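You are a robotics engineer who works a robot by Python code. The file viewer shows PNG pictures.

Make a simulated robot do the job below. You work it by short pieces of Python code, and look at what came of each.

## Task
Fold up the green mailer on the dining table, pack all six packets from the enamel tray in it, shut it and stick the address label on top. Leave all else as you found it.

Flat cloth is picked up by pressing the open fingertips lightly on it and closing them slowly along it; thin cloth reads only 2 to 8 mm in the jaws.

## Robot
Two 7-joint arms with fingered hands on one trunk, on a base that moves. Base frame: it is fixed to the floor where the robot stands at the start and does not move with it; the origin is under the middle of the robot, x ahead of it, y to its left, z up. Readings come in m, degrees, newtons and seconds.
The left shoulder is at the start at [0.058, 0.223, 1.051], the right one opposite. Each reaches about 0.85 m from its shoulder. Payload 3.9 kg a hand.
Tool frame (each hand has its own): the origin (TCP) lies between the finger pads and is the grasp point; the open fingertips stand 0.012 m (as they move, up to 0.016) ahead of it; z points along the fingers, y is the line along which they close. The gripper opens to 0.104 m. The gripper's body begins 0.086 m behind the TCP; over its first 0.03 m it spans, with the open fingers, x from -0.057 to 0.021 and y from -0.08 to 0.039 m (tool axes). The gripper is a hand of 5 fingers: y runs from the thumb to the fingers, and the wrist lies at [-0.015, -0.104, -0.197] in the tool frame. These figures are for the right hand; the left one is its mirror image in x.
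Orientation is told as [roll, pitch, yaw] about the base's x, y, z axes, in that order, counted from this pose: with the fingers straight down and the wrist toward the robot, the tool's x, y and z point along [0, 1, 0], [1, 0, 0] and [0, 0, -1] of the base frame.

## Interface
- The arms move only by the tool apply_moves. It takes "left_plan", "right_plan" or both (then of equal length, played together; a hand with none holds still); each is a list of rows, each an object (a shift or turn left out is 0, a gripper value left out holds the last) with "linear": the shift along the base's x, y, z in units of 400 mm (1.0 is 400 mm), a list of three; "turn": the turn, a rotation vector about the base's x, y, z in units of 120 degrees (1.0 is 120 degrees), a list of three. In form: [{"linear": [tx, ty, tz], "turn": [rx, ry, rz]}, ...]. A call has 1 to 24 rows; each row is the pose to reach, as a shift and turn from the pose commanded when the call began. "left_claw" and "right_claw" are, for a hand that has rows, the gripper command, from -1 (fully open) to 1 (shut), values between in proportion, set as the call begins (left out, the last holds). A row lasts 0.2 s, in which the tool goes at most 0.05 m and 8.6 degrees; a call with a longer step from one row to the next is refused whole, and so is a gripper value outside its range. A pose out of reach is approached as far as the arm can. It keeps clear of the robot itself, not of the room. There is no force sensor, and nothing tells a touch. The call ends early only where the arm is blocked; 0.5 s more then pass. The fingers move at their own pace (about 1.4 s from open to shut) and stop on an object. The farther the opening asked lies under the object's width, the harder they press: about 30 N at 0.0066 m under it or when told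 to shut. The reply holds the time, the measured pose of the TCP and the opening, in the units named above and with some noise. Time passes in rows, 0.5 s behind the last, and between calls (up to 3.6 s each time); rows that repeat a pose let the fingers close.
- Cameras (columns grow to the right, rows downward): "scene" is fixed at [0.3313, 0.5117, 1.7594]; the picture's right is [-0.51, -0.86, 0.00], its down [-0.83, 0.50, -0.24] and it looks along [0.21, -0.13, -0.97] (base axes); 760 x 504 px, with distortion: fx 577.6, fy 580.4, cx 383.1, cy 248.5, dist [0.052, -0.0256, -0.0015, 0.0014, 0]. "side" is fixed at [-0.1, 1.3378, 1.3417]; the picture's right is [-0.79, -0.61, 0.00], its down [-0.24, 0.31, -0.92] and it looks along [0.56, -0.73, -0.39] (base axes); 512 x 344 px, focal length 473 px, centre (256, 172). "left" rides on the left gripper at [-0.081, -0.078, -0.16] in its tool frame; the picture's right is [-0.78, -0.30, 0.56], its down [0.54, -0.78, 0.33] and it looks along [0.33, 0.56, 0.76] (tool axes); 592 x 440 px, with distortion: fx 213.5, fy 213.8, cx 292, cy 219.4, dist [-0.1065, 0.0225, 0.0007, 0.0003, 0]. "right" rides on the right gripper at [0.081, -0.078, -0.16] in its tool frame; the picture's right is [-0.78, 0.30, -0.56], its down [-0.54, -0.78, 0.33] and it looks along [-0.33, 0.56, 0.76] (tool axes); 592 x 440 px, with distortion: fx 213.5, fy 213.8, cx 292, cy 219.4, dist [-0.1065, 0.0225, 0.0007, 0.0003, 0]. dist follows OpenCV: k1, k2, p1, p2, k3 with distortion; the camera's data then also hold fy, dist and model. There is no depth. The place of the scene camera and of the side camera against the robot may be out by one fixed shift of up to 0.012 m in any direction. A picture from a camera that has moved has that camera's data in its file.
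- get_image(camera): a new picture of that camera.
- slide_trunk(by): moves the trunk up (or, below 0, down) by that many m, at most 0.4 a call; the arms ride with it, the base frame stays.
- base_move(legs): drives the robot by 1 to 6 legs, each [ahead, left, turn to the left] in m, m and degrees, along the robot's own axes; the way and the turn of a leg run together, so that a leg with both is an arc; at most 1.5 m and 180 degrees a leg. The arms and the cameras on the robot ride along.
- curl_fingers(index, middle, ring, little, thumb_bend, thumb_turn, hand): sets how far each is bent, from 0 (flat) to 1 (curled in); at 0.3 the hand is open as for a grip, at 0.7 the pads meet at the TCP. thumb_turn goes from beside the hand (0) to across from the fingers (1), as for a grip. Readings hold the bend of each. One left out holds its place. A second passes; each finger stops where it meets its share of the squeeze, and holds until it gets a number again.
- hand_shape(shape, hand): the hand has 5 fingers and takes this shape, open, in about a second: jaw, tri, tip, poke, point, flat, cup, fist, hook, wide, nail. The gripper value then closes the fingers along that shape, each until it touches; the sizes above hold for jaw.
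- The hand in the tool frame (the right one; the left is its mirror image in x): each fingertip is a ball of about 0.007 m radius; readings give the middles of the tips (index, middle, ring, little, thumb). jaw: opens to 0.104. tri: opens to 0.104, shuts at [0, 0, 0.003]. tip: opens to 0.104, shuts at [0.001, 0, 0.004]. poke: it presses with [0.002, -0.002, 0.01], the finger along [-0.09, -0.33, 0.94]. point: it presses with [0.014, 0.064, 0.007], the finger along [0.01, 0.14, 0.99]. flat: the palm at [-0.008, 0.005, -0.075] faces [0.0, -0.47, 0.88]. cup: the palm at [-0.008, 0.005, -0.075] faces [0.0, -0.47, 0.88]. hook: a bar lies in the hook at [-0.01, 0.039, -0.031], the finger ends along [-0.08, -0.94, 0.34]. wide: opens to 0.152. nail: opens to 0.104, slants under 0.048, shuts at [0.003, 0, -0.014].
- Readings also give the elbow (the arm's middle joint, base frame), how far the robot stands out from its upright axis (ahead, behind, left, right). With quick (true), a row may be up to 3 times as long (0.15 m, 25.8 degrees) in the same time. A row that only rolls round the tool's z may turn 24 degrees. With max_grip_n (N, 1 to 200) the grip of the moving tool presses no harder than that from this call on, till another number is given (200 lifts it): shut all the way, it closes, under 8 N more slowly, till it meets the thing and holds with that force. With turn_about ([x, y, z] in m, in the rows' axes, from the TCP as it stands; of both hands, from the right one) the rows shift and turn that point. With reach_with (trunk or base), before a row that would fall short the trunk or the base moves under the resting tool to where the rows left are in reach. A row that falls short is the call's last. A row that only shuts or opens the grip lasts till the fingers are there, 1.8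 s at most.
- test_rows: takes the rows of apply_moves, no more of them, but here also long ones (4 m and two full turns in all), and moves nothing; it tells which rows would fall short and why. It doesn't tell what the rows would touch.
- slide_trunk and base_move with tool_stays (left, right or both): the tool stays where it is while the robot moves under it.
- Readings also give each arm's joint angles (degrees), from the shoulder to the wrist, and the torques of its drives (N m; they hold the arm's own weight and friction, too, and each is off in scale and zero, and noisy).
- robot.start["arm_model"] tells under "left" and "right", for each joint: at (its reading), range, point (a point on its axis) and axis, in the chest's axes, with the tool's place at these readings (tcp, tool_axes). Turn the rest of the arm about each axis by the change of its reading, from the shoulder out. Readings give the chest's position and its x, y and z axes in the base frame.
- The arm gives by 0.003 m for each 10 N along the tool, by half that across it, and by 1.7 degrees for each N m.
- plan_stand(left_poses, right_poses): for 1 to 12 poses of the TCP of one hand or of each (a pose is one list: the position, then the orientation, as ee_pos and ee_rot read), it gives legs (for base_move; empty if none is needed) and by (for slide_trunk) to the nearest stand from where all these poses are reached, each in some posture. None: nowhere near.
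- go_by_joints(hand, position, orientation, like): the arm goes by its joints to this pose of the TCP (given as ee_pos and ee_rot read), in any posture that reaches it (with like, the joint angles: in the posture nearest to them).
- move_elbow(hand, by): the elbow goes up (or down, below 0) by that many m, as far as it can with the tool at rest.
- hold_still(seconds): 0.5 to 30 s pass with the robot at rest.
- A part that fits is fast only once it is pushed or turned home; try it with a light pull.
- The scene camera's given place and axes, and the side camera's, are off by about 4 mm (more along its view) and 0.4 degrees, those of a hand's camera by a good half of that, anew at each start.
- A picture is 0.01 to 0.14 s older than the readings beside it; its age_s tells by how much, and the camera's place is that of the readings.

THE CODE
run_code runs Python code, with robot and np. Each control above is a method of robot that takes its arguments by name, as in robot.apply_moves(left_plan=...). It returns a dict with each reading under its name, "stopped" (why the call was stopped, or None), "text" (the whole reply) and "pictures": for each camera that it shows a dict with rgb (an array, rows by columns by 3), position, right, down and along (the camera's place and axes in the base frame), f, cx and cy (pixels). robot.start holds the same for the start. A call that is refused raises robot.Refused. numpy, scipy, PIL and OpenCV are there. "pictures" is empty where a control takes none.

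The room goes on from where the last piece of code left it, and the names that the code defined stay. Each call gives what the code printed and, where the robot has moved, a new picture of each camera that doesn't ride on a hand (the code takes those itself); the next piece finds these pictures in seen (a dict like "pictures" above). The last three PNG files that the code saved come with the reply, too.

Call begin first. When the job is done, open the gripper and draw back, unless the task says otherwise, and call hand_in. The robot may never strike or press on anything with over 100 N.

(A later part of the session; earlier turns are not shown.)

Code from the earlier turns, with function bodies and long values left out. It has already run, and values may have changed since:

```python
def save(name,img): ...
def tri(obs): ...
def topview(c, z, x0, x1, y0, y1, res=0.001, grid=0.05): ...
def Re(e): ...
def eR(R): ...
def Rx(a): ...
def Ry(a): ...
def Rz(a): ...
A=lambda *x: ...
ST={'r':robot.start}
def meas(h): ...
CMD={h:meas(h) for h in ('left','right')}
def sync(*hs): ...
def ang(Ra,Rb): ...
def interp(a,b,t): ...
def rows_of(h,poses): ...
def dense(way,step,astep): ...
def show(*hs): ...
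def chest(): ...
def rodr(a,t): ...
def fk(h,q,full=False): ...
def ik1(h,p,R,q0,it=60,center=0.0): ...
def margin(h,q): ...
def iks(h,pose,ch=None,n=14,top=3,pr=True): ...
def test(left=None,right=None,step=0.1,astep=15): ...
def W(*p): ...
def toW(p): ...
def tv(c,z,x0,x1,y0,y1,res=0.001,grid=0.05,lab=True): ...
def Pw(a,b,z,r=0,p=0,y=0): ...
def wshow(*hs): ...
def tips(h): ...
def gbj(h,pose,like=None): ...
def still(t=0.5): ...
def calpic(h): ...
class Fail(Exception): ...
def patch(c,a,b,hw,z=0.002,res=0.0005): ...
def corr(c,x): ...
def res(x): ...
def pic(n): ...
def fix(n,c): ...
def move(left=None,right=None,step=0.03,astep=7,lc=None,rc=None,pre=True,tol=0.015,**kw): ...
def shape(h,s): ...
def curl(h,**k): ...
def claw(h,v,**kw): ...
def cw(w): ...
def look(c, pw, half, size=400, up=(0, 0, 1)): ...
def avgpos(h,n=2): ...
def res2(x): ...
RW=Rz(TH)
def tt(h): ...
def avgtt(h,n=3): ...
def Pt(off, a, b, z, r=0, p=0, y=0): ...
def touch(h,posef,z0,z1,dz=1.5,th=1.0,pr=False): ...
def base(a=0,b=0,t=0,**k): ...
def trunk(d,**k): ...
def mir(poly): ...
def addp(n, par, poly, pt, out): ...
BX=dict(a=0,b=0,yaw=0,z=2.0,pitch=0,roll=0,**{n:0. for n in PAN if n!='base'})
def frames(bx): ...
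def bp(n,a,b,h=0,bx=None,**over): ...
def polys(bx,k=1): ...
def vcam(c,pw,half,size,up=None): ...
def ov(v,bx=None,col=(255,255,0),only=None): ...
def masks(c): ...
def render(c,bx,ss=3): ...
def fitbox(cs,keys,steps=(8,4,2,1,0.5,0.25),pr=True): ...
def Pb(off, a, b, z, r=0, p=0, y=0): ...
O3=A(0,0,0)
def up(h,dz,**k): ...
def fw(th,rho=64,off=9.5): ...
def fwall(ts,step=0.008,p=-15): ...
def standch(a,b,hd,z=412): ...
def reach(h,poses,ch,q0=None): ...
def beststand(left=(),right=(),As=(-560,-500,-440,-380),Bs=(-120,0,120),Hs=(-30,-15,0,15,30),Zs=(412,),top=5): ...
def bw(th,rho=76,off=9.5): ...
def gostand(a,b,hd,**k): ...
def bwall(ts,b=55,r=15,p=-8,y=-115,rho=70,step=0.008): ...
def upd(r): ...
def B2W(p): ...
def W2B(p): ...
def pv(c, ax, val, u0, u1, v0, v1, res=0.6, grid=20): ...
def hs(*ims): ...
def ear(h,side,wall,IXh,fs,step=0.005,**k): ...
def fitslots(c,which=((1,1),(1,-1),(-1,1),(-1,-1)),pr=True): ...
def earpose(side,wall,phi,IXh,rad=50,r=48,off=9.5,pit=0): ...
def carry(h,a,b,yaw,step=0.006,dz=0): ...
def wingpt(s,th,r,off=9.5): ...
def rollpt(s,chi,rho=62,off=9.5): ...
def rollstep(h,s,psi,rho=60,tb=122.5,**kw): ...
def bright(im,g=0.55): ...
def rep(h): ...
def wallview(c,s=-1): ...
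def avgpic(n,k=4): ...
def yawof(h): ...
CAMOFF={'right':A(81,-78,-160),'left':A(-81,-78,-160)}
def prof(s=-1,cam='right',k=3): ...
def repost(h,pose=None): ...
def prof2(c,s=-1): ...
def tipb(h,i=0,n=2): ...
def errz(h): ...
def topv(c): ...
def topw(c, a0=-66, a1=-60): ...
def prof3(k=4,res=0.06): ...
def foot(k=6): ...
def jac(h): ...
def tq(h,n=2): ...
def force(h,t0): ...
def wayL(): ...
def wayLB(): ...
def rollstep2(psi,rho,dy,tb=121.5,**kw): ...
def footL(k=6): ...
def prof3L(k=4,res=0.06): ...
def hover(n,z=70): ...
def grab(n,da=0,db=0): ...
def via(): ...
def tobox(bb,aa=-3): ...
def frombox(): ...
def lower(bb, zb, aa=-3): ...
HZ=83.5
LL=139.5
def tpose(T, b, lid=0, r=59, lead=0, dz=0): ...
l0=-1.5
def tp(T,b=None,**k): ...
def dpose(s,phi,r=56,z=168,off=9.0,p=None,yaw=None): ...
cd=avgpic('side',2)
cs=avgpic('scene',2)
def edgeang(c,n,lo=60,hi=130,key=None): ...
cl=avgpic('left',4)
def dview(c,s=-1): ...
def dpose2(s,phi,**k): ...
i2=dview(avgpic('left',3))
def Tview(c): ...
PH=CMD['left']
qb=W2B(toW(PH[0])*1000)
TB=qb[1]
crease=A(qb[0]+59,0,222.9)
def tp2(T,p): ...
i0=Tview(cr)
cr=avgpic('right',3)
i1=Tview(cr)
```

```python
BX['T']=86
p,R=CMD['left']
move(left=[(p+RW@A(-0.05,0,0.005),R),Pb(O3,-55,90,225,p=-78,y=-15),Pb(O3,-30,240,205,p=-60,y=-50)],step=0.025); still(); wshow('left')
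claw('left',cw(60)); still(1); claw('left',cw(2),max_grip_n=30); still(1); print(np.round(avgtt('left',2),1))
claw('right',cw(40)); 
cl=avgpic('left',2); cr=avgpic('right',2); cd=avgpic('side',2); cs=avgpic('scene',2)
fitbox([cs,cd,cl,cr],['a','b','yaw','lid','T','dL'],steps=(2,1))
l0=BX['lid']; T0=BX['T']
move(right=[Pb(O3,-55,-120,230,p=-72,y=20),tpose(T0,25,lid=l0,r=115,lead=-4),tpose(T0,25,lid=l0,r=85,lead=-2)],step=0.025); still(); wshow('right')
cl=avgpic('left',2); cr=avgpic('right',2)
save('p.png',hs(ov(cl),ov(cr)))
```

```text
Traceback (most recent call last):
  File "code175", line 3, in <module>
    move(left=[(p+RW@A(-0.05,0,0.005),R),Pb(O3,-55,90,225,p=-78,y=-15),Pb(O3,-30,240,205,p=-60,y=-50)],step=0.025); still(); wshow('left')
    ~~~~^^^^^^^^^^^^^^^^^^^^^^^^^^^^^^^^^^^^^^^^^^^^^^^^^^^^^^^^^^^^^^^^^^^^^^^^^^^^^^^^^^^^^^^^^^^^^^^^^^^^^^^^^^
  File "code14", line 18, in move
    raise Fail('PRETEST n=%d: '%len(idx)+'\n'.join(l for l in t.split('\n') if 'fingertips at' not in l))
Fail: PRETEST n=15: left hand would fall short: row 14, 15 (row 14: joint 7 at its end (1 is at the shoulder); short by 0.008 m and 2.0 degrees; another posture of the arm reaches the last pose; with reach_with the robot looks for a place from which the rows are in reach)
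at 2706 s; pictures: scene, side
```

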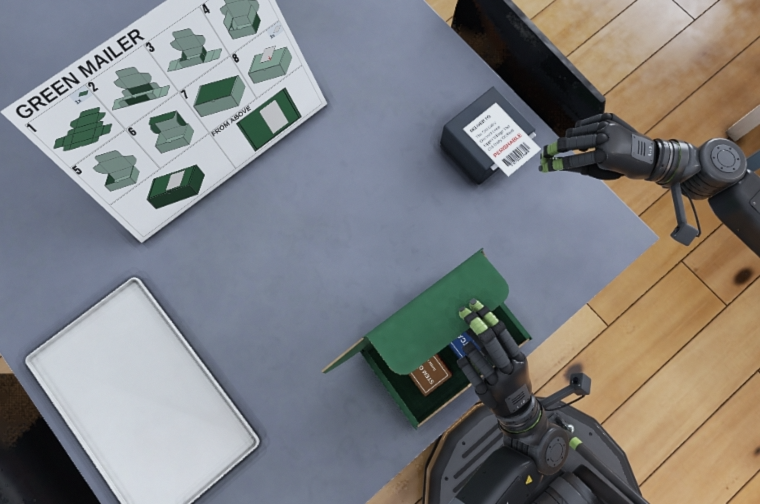

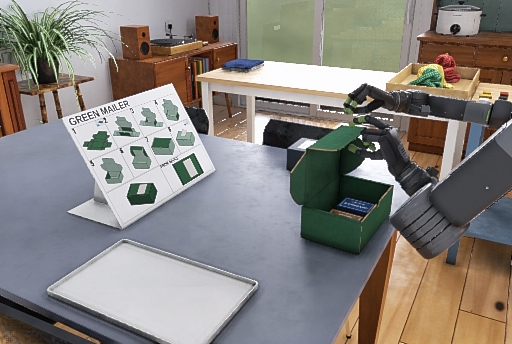

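```python
p,R=CMD['left']
move(left=[(p+RW@A(-0.05,0,0.005),R),Pb(O3,-55,20,240,p=-50,y=-15),Pb(O3,-55,120,240,p=-25,y=-45),Pb(O3,-30,240,215,p=-35,y=-70)],step=0.025); still(); wshow('left')
claw('left',cw(60)); still(1); claw('left',cw(2),max_grip_n=30); still(1); print(np.round(avgtt('left',2),1))
claw('right',cw(40)); 
cl=avgpic('left',2); cr=avgpic('right',2); cd=avgpic('side',2); cs=avgpic('scene',2)
fitbox([cs,cd,cl,cr],['a','b','yaw','lid','T','dL'],steps=(2,1))
l0=BX['lid']; T0=BX['T']
move(right=[Pb(O3,-40,-220,240,p=-30,y=45),Pb(O3,-60,-100,240,p=-35,y=25),Pb(O3,-55,-10,235,p=-60,y=5),tpose(T0,25,lid=l0,r=115,lead=-4),tpose(T0,25,lid=l0,r=85,lead=-2)],step=0.025); still(); wshow('right')
cl=avgpic('left',2); cr=avgpic('right',2)
save('p.png',hs(ov(cl),ov(cr)))
```

```text
left [-109.3  213.4  215.6] [  0.  -35.  -73.2] err [0.6 0.1 0.6] 0.2 w 0.0434 q [ 21  68 -30 101 138 -52 -81] el [-439  498  346]
[[ -8.8   2.1   3.5]
 [  8.3   0.9   2.2]
 [ 25.5  -4.8 -65.5]
 [ 36.9  -5.6 -70. ]
 [  0.   -0.4   1.2]]
{'a': -87.5, 'b': -29, 'yaw': -3.0, 'lid': -1, 'T': 89, 'dL': 1} 25774
Traceback (most recent call last):
  File "code176", line 8, in <module>
    move(right=[Pb(O3,-40,-220,240,p=-30,y=45),Pb(O3,-60,-100,240,p=-35,y=25),Pb(O3,-55,-10,235,p=-60,y=5),tpose(T0,25,lid=l0,r=115,lead=-4),tpose(T0,25,lid=l0,r=85,lead=-2)],step=0.025); still(); wshow('right')
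    ~~~~^^^^^^^^^^^^^^^^^^^^^^^^^^^^^^^^^^^^^^^^^^^^^^^^^^^^^^^^^^^^^^^^^^^^^^^^^^^^^^^^^^^^^^^^^^^^^^^^^^^^^^^^^^^^^^^^^^^^^^^^^^^^^^^^^^^^^^^^^^^^^^^^^^^^^^^^^^^^^^^^^^^^^^^^^^^^^^^^^^
  File "code14", line 18, in move
    raise Fail('PRETEST n=%d: '%len(idx)+'\n'.join(l for l in t.split('\n') if 'fingertips at' not in l))
Fail: PRETEST n=20: right hand would fall short: row 10, 11, 12, 13, 14, 15, 16 (row 10: joint 4 at its end (1 is at the shoulder); short by 0.025 m and 4.0 degrees; another posture of the arm reaches the last pose; with reach_with the robot looks for a place from which the rows are in reach)
at 2721 s; pictures: scene, side
```

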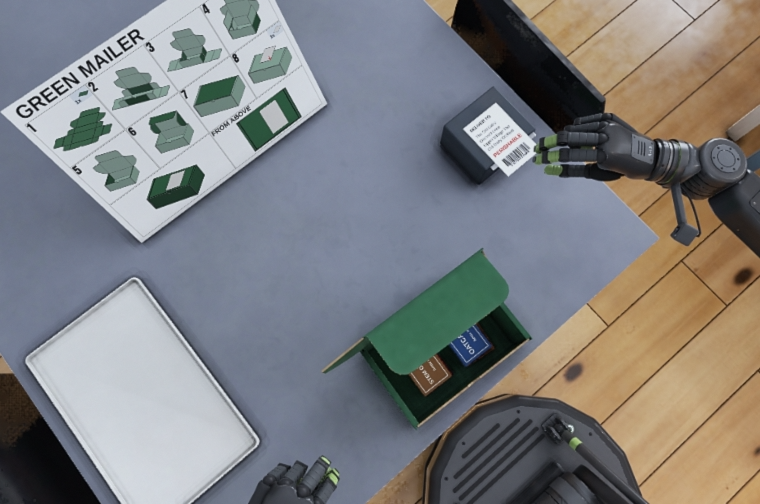

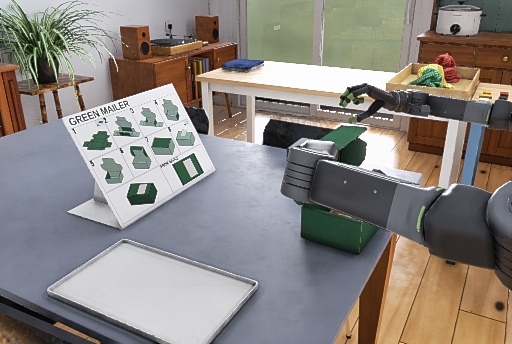

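```python
move(right=[Pb(O3,0,-220,275,p=-30,y=60),Pb(O3,-20,-80,280,p=-25,y=55),Pb(O3,-45,25,265,p=-35,y=35),Pb(O3,-50,25,240,p=-62,y=10),tpose(T0,25,lid=l0,r=115,lead=-4),tpose(T0,25,lid=l0,r=88,lead=-2)],step=0.025); still(); wshow('right')
cl=avgpic('left',2); cr=avgpic('right',2)
print(np.round(W2B(tips('right')),1))
save('p.png',hs(ov(cl),ov(cr)))
```

```text
right [-102.    -1.8  226.1] [  0. -86.  -3.] err [-1.4  1.4  0.1] 0.0 w 0.0398 q [  11    9  -65   96 -111  -71  101] el [-439 -281  149]
[[-10.4  34.2 253.3]
 [-10.2  17.5 252.5]
 [-72.7   1.2 222.7]
 [-78.8  -9.  222.6]
 [-14.4  26.1 197.9]]
at 2729 s; pictures: scene, side, p.png
```

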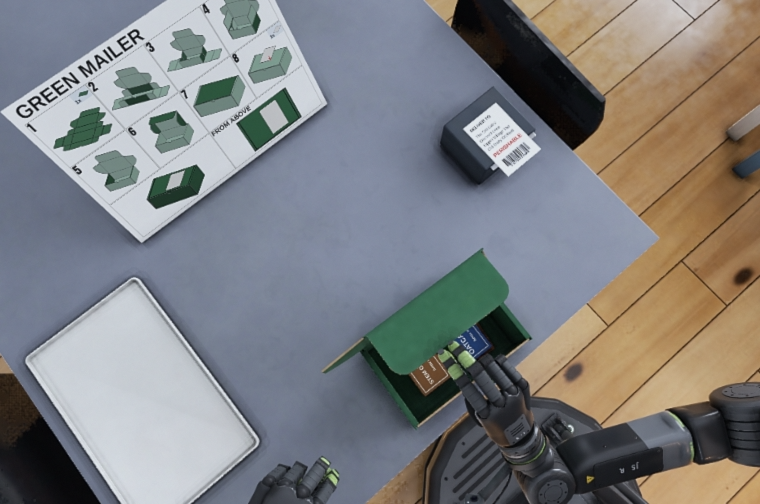

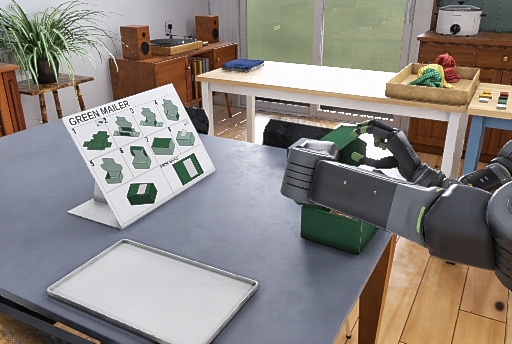

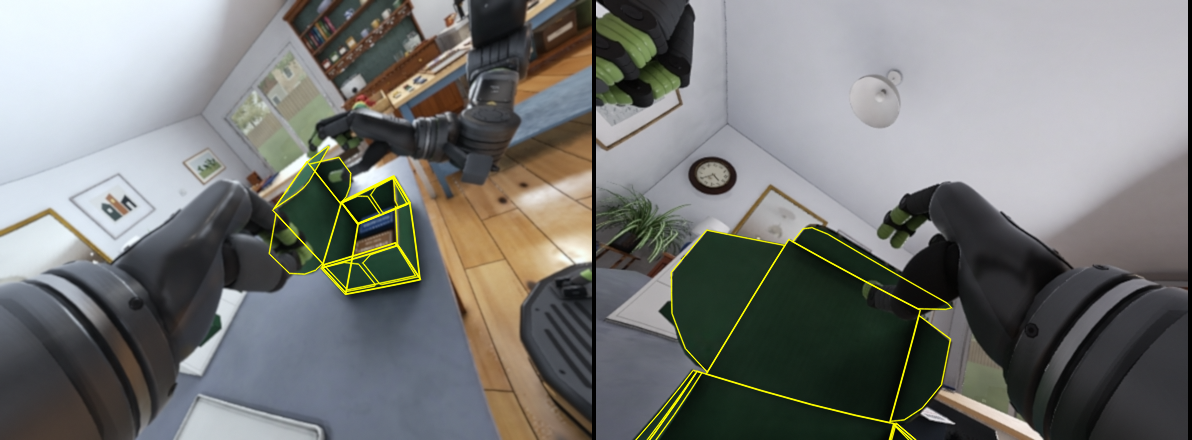

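```python
T0=87; BX['T']=T0
move(right=tpose(T0,25,lid=l0,r=59),step=0.008); claw('right',1,max_grip_n=40); still(1); rep('right')
move(right=tpose(T0,25,lid=-2,r=59),step=0.003)
AH=74
move(left=[Pb(O3,30,260,200,p=-45,y=-78),dpose(1,0,r=120,off=22,z=180),dpose(1,0,r=100,off=25),dpose(1,0,off=22)],step=0.02); still(); wshow('left')
cs=avgpic('scene',2); im0=ov(vcam(cs,B2W(A(50,120,170)),110,440),only=['dL'])
print(np.round(W2B(tips('left'))[[0,1,4]],1))
move(left=[dpose(1,ph) for ph in (0,10,20,30,40,50)],step=0.006,astep=4); still(); rep('right'); rep('left')
cl=avgpic('left',2); cr=avgpic('right',2); cd=avgpic('side',2); cs=avgpic('scene',2)
BX.update(dL=50); fitbox([cs,cd,cl,cr],['a','b','yaw','lid','dL'],steps=(2,1))
save('p.png',hs(im0,ov(cr),ov(vcam(cs,B2W(A(20,30,130)),190,440))))
```

```text
0.0002 [[16.9, 15.8, 233.5], [16.6, 24.0, 222.4]] err [-0.5 -0.1  1.1] 0.2
left [ 25.5 130.3 169.2] [ -0.4 -47.9 -84.8] err [ 0.1  2.  -0.4] 0.3 w 0.0002 q [ 48  30 -40  47 134 -80 -97] el [-274  350  281]
[[ 96.3 159.8 168.5]
 [113.  163.9 168.4]
 [104.2 163.3 169.8]]
0.0004 [[18.8, 16.6, 232.9], [16.7, 24.6, 220.9]] err [-1.6  0.1 -0.9] 0.1
0.0002 [[54.5, 151.2, 167.6], [45.7, 150.6, 168.8]] err [ 0.8  1.7 -1. ] 0.4
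{'a': -91.5, 'b': -27, 'yaw': -0.3, 'lid': -3, 'dL': 51} 26354
at 2741 s; pictures: scene, side, p.png
```

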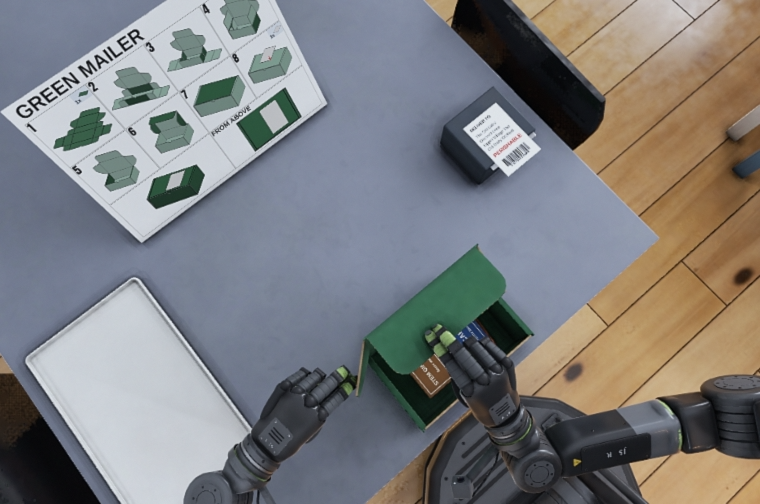

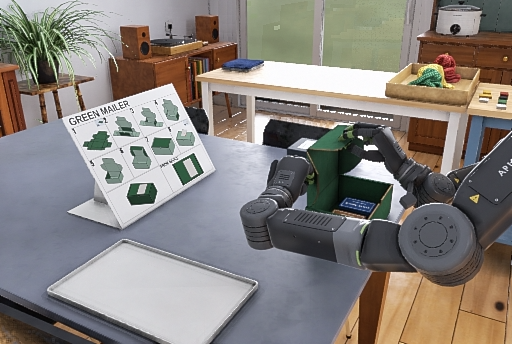

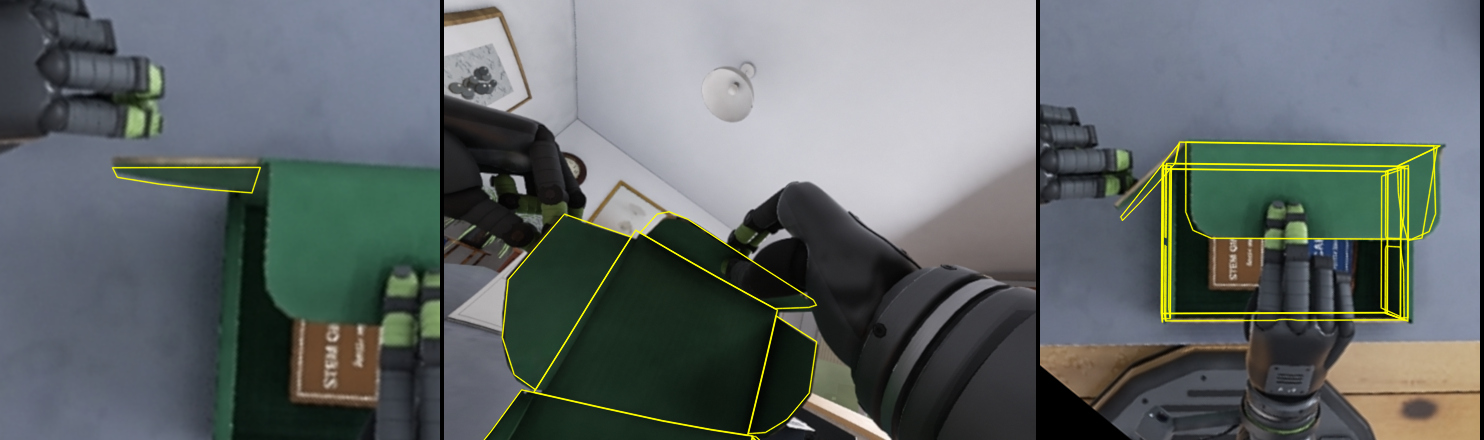

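```python
AH=75
move(left=[dpose(1,60),dpose(1,70)]+[dpose2(1,ph) for ph in (80,90,100,110,119,126)],step=0.006,astep=4); still(5); rep('right'); rep('left')
i0=dview(avgpic('right',3),1)
move(left=[dpose2(1,ph) for ph in (119,110,100,90,80,65)],step=0.006,astep=4); still(2)
cr=avgpic('right',3); i1=dview(cr,1)
cl=avgpic('left',2); cd=avgpic('side',2); cs=avgpic('scene',2)
BX.update(dL=90); fitbox([cs,cd,cl,cr],['a','b','yaw','lid'],steps=(2,1))
print(np.round(W2B(toW(cr['position'])*1000),1))
save('p.png',hs(i0,i1,bright(ov(vcam(cr,B2W(A(30,100,150)),80,480),only=['dL','sL']),0.6)))
```

```text
0.0002 [[24.0, 14.1, 233.1], [22.2, 22.1, 221.0]] err [-1.2  0.4 -0.8] 0.3
0.0002 [[37.7, 87.5, 160.4], [29.9, 83.2, 161.4]] err [-1.1  1.1  2.1] 0.2
{'a': -89.5, 'b': -31, 'yaw': 0.3, 'lid': -3} 27105
[-141.2  115.8  165.2]
at 2755 s; pictures: scene, side, p.png
```

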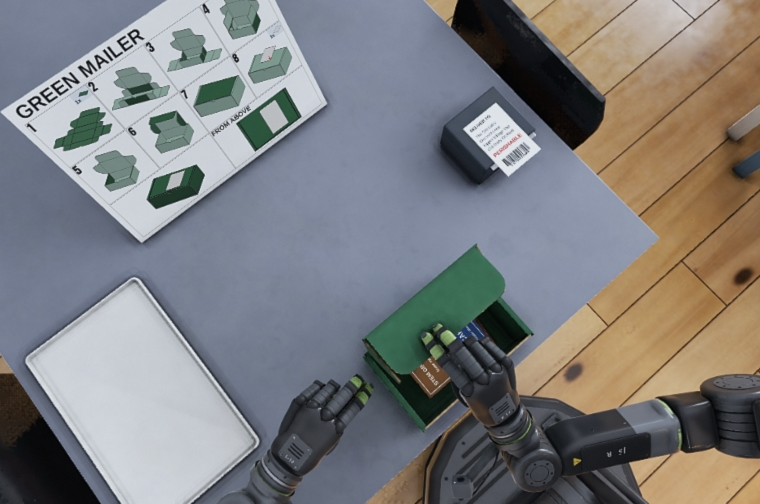

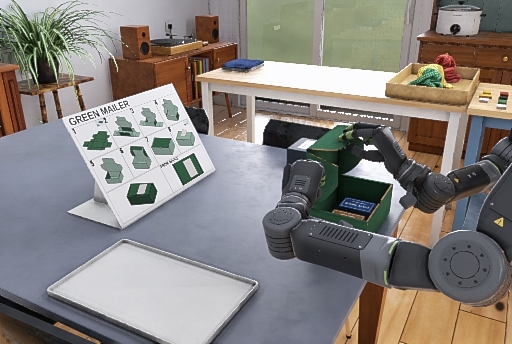

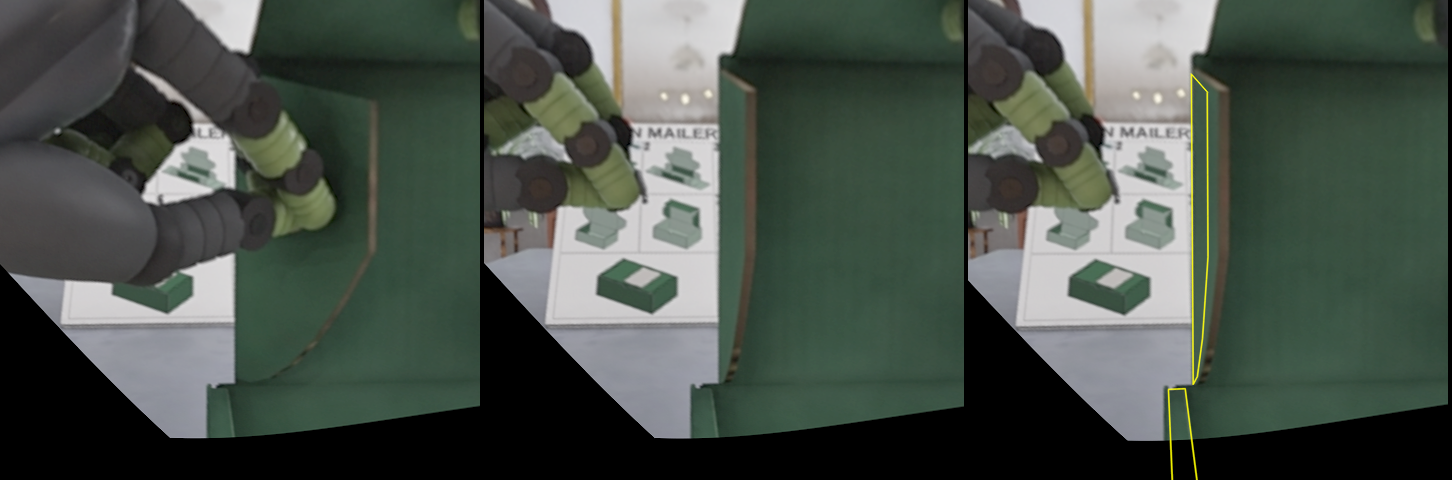

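```python
move(left=[dpose2(1,ph) for ph in (80,90,100,110,119,127.5)],step=0.006,astep=4); still(5)
move(left=[dpose2(1,ph) for ph in (119,110,100,90,80,65)],step=0.006,astep=4); still(2)
move(left=[dpose(1,70,r=110,off=30,z=175,p=-60,yaw=65)],step=0.02); still()
cr=avgpic('right',3)
save('p.png',hs(bright(ov(vcam(cr,B2W(A(30,100,150)),80,480),only=['dL','sL']),0.6),ov(avgpic('left',2)))); wshow()
```

```text
left [-102.4  144.2  176.7] [  0.1 -60.  -64.7] err [-0.5 -0.   0.8] 0.1 w 0.0002 q [  1  40 -12  96 140 -52 -99] el [-483  409  213]
right [-69.8  -3.5 228.3] [ -1.9 -85.   -1.1] err [-0.7  1.5  0.2] 0.2 w 0.0002 q [  14    8  -63   93 -108  -68  102] el [-421 -274  150]
at 2771 s; pictures: scene, side, p.png
```

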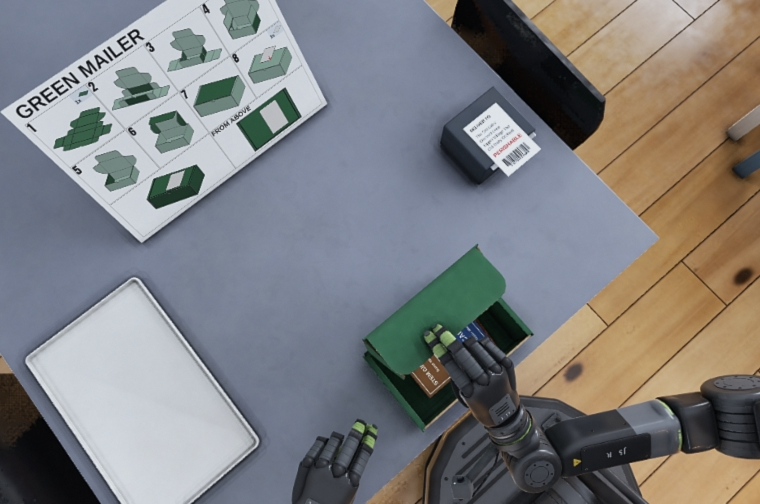

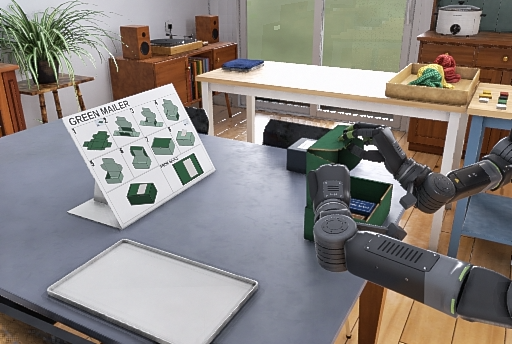

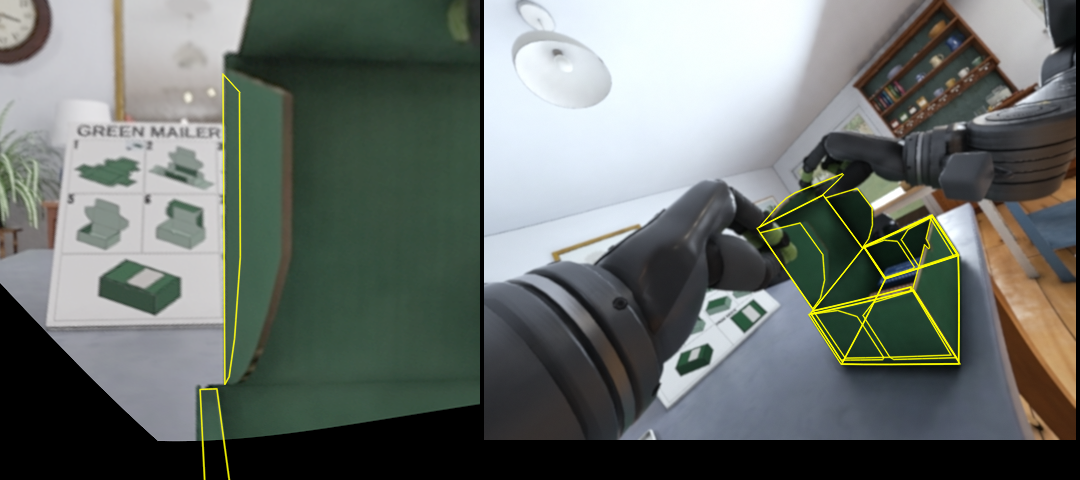

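```python
BX['dL']=100
qb=W2B(toW(CMD['right'][0])*1000); print(qb); TB=qb[1]
# pinch radius and lid angle as they stand
l0=-3; RP=float(np.hypot(71-LL*np.sin(np.radians(l0))-qb[0],qb[2]-HZ-LL)); print(RP)
move(right=[tpose(T,TB,lid=l0,r=RP,lead=ld) for T,ld in ((80,0),(70,0),(60,0),(50,2),(45,3))],step=0.005,astep=3,tol=0.02); still(3); rep('right')
cl=avgpic('left',2); BX['T']=45; i0=bright(ov(vcam(cl,B2W(A(35,97,215)),80,440),only=['T','lid']),0.7)
move(right=[tpose(T,TB,lid=l0,r=RP,lead=ld) for T,ld in ((55,2),(65,0),(76,0))],step=0.005,astep=3,tol=0.02); still(); rep('right')
cl=avgpic('left',2); BX['T']=76; i1=bright(ov(vcam(cl,B2W(A(35,97,215)),80,440),only=['T','lid']),0.7)
arc=[tpose(T,TB,lid=l,r=RP,lead=ld) for l,T,ld in ((0,82,0),(6,87,-4),(12,90,-10),(18,92,-16),(24,93,-20),(30,93,-23))]
def lidp(th,b=25,rho=112,off=8.5,p=-25,y=-90,r=None):
    t=np.radians(th); r=-0.35*th if r is None else r
    return Pb(A(-4,1,3.5),71-rho*np.cos(t)+off*np.sin(t),b,HZ+rho*np.sin(t)+off*np.cos(t),r=r,p=p,y=y)
print(np.round(reach('right',arc,chest(),np.array(ST['r']['right_joint angles']))),np.round(reach('left',[lidp(60,off=40),lidp(60),lidp(30),lidp(0)],chest())))
save('p.png',hs(i0,i1))
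```

```text
[ 20.5142  25.9641 228.0572]
58.00754053580273
0.0002 [[44.8, 17.0, 266.2], [36.4, 24.7, 259.2]] err [ 0.3  0.1 -0.3] 0.1
0.0002 [[26.4, 17.1, 242.6], [22.3, 24.8, 232.5]] err [-0.6  0.3 -0.1] 0.2
[35. 35. 35. 34. 31. 26.] [33. 38. 52. 50.]
at 2781 s; pictures: scene, side, p.png
```

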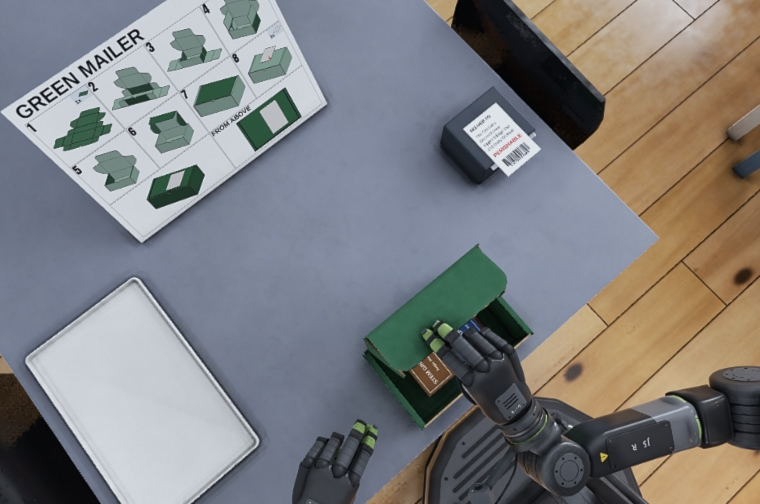

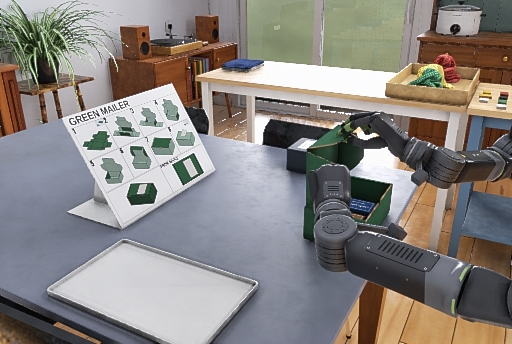

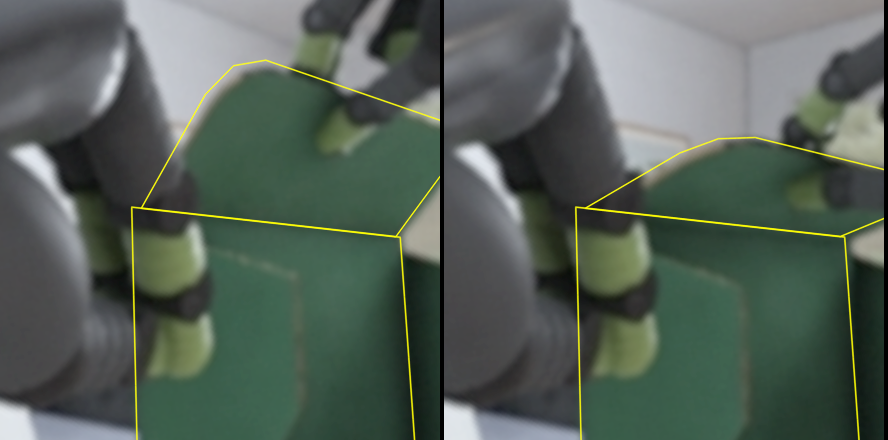

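```python
move(right=arc[:4],step=0.005,astep=3,tol=0.02); still(); rep('right')
move(right=arc[4:],step=0.004,astep=2,tol=0.02); still(); rep('right'); wshow('right')
cl=avgpic('left',2); cr=avgpic('right',2); cd=avgpic('side',2); cs=avgpic('scene',2)
BX.update(lid=30,T=93); fitbox([cs,cd,cl,cr],['a','b','yaw','lid','T'],steps=(2,1))
save('p.png',hs(bright(cl['rgb'],0.7),bright(cr['rgb'],0.6),ov(vcam(cs,B2W(A(0,0,130)),170,440))))
```

```text
0.0002 [[-25.3, 16.9, 202.6], [-24.8, 24.5, 191.6]] err [-1.5 -0.   2. ] 0.8
0.0002 [[-49.1, 18.0, 183.4], [-46.5, 24.9, 170.7]] err [-3.1  0.3  4.3] 1.3
right [-140.2   -5.   177. ] [ 178.5  -78.7 -178.1] err [-3.1  0.3  4.3] 1.3 w 0.0002 q [  15   10  -75   76 -124  -90  119] el [-421 -280  152]
{'a': -88.5, 'b': -31, 'yaw': -0.6, 'lid': 31, 'T': 87} 26191
at 2787 s; pictures: scene, side, p.png
```

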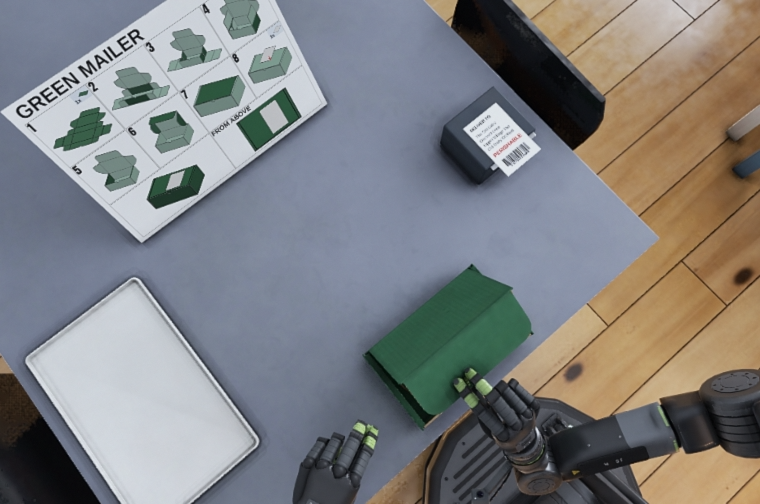

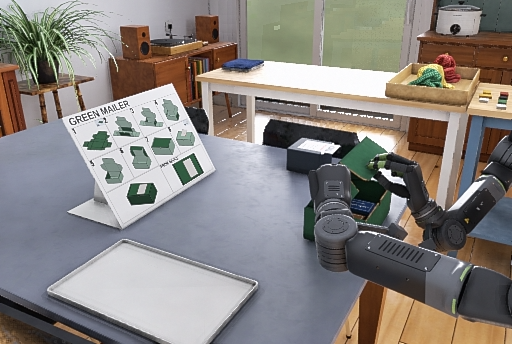

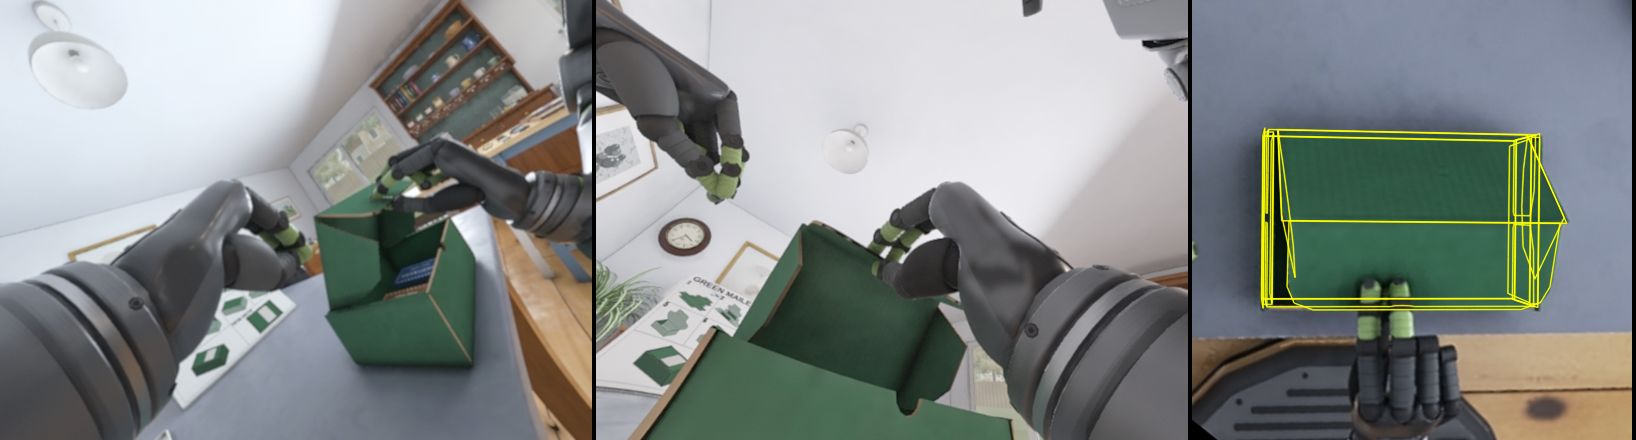

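```python
move(left=[Pb(O3,30,175,230,p=-40,y=-80,r=-8),lidp(59,b=90,off=45),lidp(59,off=35),lidp(59,off=10)],step=0.015); still(); rep('left')
move(left=lidp(59,off=8),step=0.003)
claw('right',cw(30),max_grip_n=30); still(1)
p,R=CMD['right']; move(right=[(p-R@A(0,0,0.045),R)],step=0.008); still()
cl=avgpic('left',2); cr=avgpic('right',2); cd=avgpic('side',2); cs=avgpic('scene',2)
BX.update(T=80); fitbox([cs,cd,cl,cr],['a','b','yaw','lid','T'],steps=(2,1)); wshow()
save('p.png',hs(bright(ov(cl),0.7),bright(ov(cr),0.6),ov(vcam(cd,B2W(A(0,0,130)),150,440))))
```

```text
0.0002 [[35.6, 23.2, 184.6], [28.5, 24.8, 190.1]] err [ 1.7 -0.6  2.8] 0.4
{'a': -89.5, 'b': -31, 'yaw': -0.3, 'lid': 33, 'T': 68} 28918
left [-62.3  -4.7 184.4] [-20.7 -25.1 -90.7] err [ 0.8 -0.2 -0.5] 0.1 w 0.0002 q [ 55  22 -53  66 115 -80 -60] el [-243  308  296]
right [-181.9   -6.   165.2] [-179.9  -79.9 -179.7] err [-0.6 -0.5  0.3] 0.2 w 0.0286 q [  10   11  -77   79 -127  -93  116] el [-446 -289  146]
at 2798 s; pictures: scene, side, p.png
```

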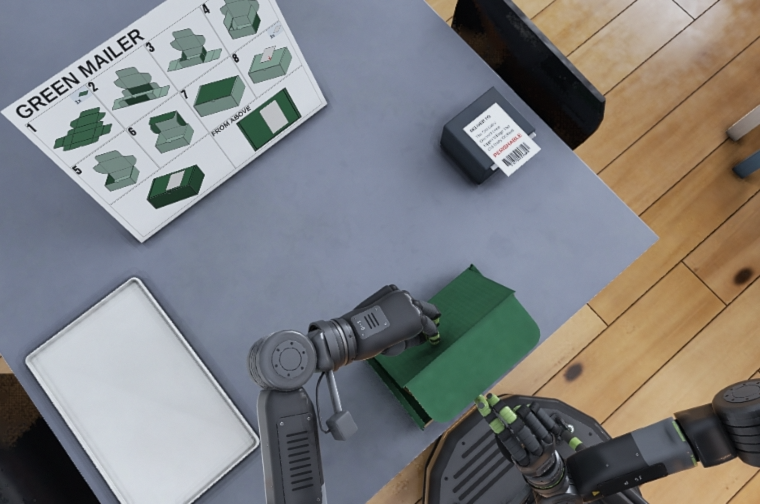

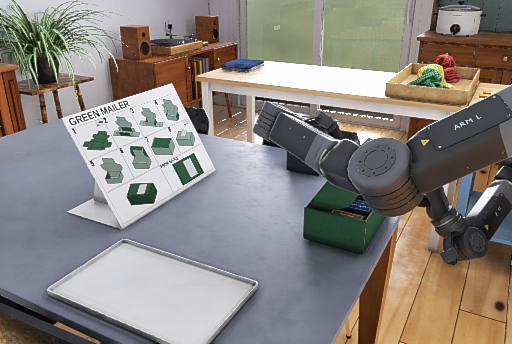

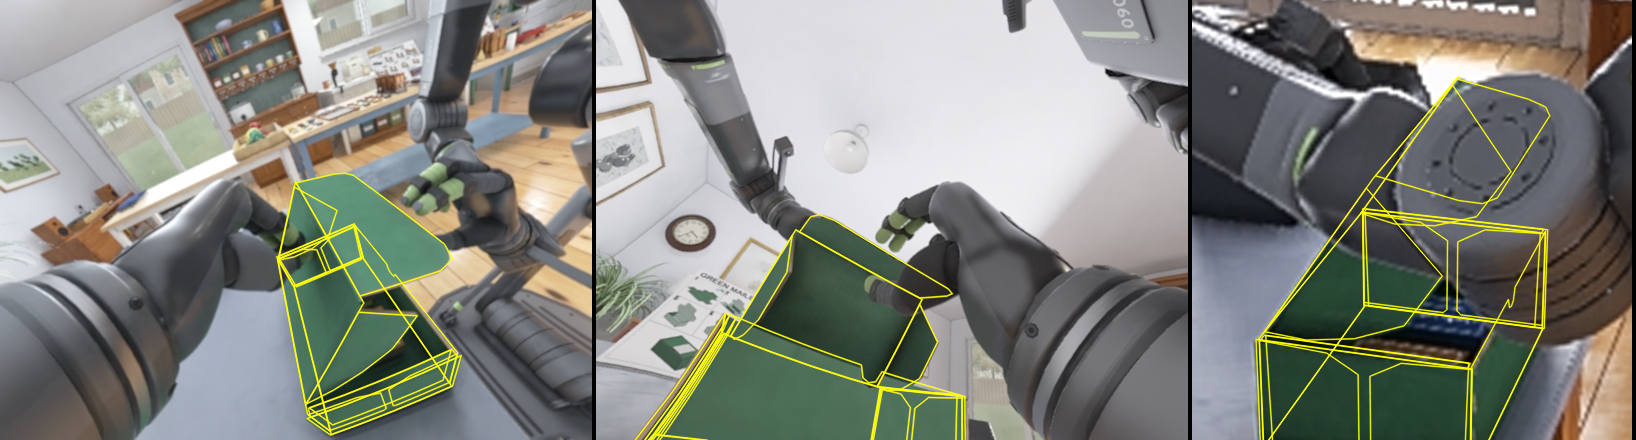

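```python
def tface(th,T,r=47,off=8.5,b=-20,p=None):
    l=np.radians(90-th); ps=np.radians(90-th+T)
    a=71-LL*np.sin(l)-r*np.sin(ps)+off*np.cos(ps); z=HZ+LL*np.cos(l)+r*np.cos(ps)+off*np.sin(ps)
    p=np.interp(90-th+T,[122,165],[-35,-55]) if p is None else p
    return Pb(A(0,1,3.5),a,b,z,p=p,y=12)
print(np.round(reach('right',[Pb(O3,-125,-15,190,p=-70,y=12),tface(36,68,off=35),tface(36,68),tface(36,108),tface(27,108)],chest(),np.array(ST['r']['right_joint angles']))))
move(right=[Pb(O3,-118,10,175,p=-92,y=3)],step=0.015)
claw('right',cw(2),max_grip_n=30); still(1); print(np.round(avgtt('right',1),1))
move(left=[lidp(th,off=10) for th in (55,50,45,40,36)],step=0.006,astep=3); still()
cl=avgpic('left',2); cr=avgpic('right',2); cd=avgpic('side',2); cs=avgpic('scene',2)
BX.update(lid=54); fitbox([cs,cd,cl,cr],['a','b','yaw','lid','T'],steps=(2,1))
save('p.png',hs(bright(ov(cl),0.7),bright(ov(cr),0.6)))
```

```text
[23.  6. 11. 27. 31.]
[[  8.3   3.5   4.8]
 [ -9.4  -0.1   2.1]
 [-25.1  -4.3 -64.5]
 [-37.7  -4.2 -69.9]
 [ -0.2  -0.5   0.3]]
{'a': -91.5, 'b': -29, 'yaw': 0.3, 'lid': 54, 'T': 68} 28257
at 2805 s; pictures: scene, side, p.png
```

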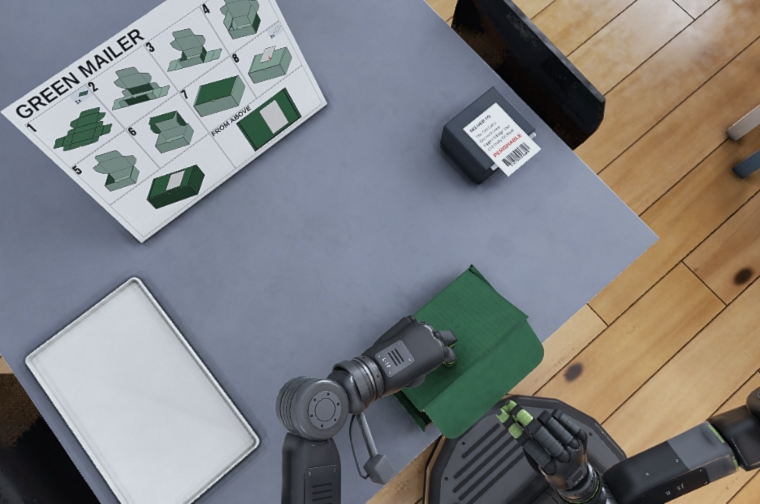

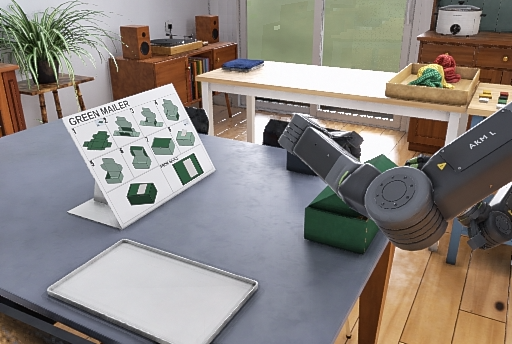

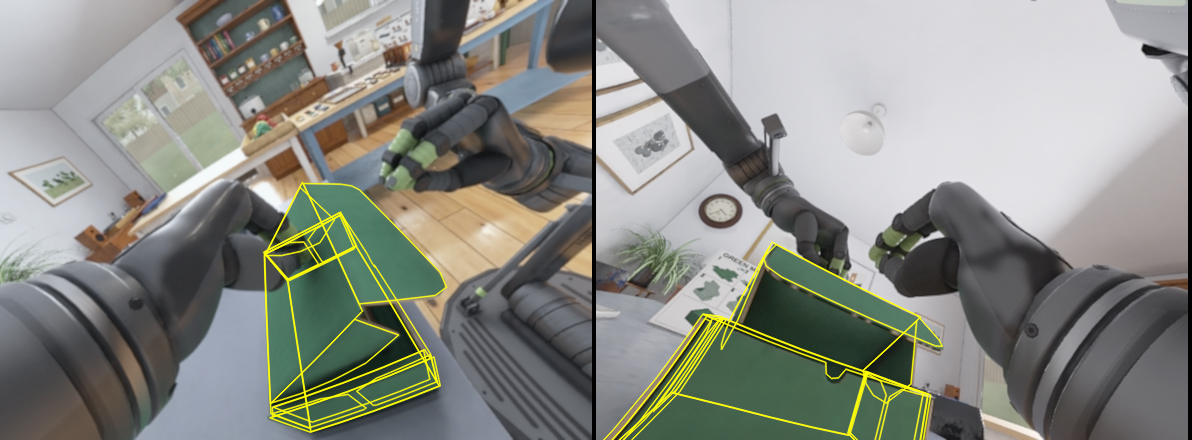

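```python
def tface(th,T,r=47,off=8.5,b=-5,p=None):
    l=np.radians(90-th); ps=np.radians(90-th+T)
    a=71-LL*np.sin(l)-r*np.sin(ps)+off*np.cos(ps); z=HZ+LL*np.cos(l)+r*np.cos(ps)+off*np.sin(ps)
    p=np.interp(90-th+T,[122,165],[-46,-56]) if p is None else p
    return Pb(A(0,1,3.5),a,b,z,p=p,y=12)
move(right=[tface(36,68,off=30,p=-65),tface(36,68,off=16)],step=0.015,astep=5)
move(right=[tface(36,T) for T in (68,76,84,92,100,106)],step=0.005,astep=3); still()
cl=avgpic('left',2); cr=avgpic('right',2); cd=avgpic('side',2); cs=avgpic('scene',2)
BX.update(T=106); fitbox([cs,cd,cl,cr],['a','b','yaw','lid','T'],steps=(2,1)); rep('right'); rep('left')
save('p.png',hs(bright(ov(vcam(cl,B2W(A(-50,90,110)),70,500),only=['T','F']),0.6),bright(vcam(cl,B2W(A(-50,90,110)),70,500)['rgb'],0.6),bright(vcam(cr,B2W(A(-65,70,95)),60,500)['rgb'],0.5)))
```

```text
{'a': -86.5, 'b': -29, 'yaw': 0.3, 'lid': 55, 'T': 97} 26252
0.0001 [[-70.3, -16.2, 124.4], [-73.9, -7.6, 125.1]] err [ 0.4 -1.7  0.3] 0.1
0.0002 [[-3.4, 21.4, 156.5], [-10.7, 22.0, 160.2]] err [ 0.9 -1.1  0.4] 0.3
at 2811 s; pictures: scene, side, p.png
```

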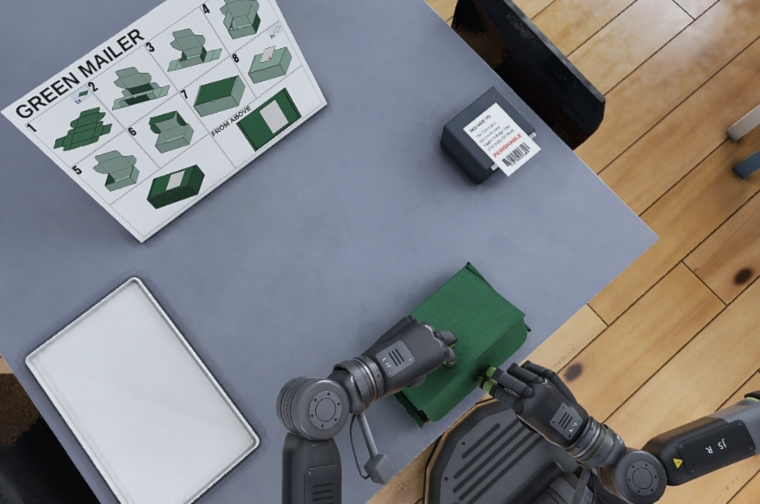

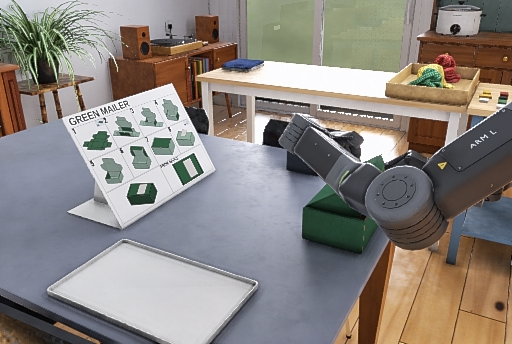

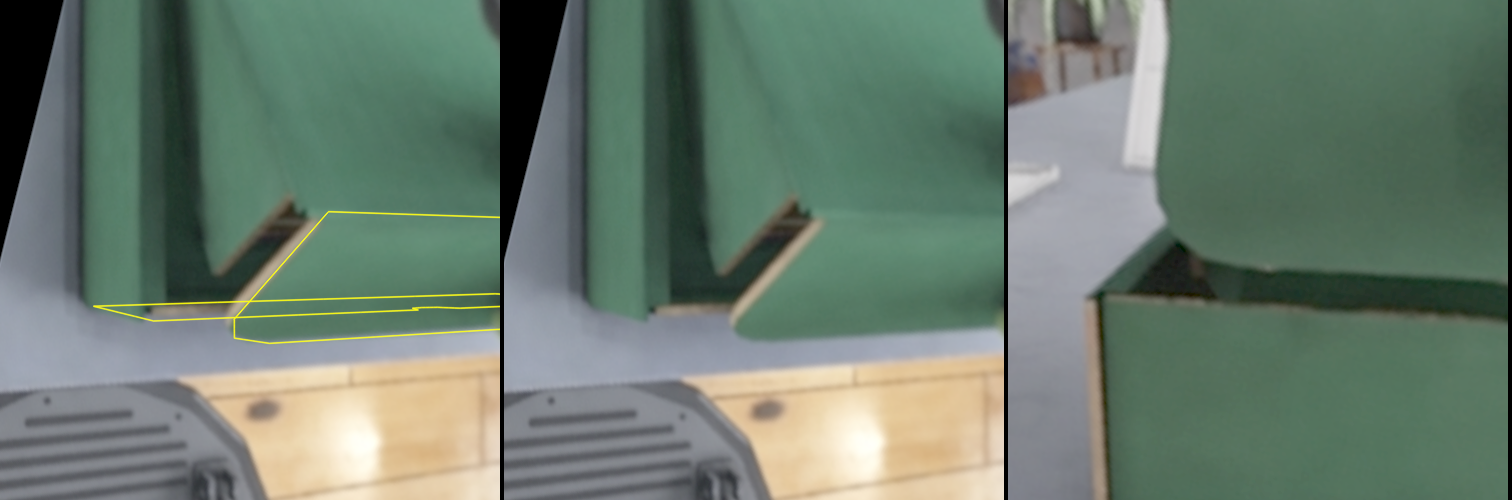

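```python
move(right=[tface(35,T) for T in (90,80,70)]+[tface(35,70,off=18)],step=0.006,astep=3)
move(left=[lidp(35,off=14),lidp(36,rho=85,off=13),lidp(36,rho=62,off=12),lidp(36,rho=62,off=8.5)],step=0.005,astep=3); still()
def look4(keys=('a','b','yaw','lid','T')):
    global cl,cr,cd,cs
    cl=avgpic('left',2); cr=avgpic('right',2); cd=avgpic('side',2); cs=avgpic('scene',2)
    fitbox([cs,cd,cl,cr],list(keys),steps=(2,1,0.5))
BX['T']=72; look4(); rep('left')
save('p.png',hs(bright(ov(cl),0.7),bright(ov(cr),0.6)))
```

```text
{'a': -86.0, 'b': -30, 'yaw': 0.3, 'lid': 55, 'T': 71} 25400
0.0002 [[37.8, 25.2, 126.2], [30.5, 25.7, 129.9]] err [ 0.2 -0.3  0.7] 0.2
at 2816 s; pictures: scene, side, p.png
```

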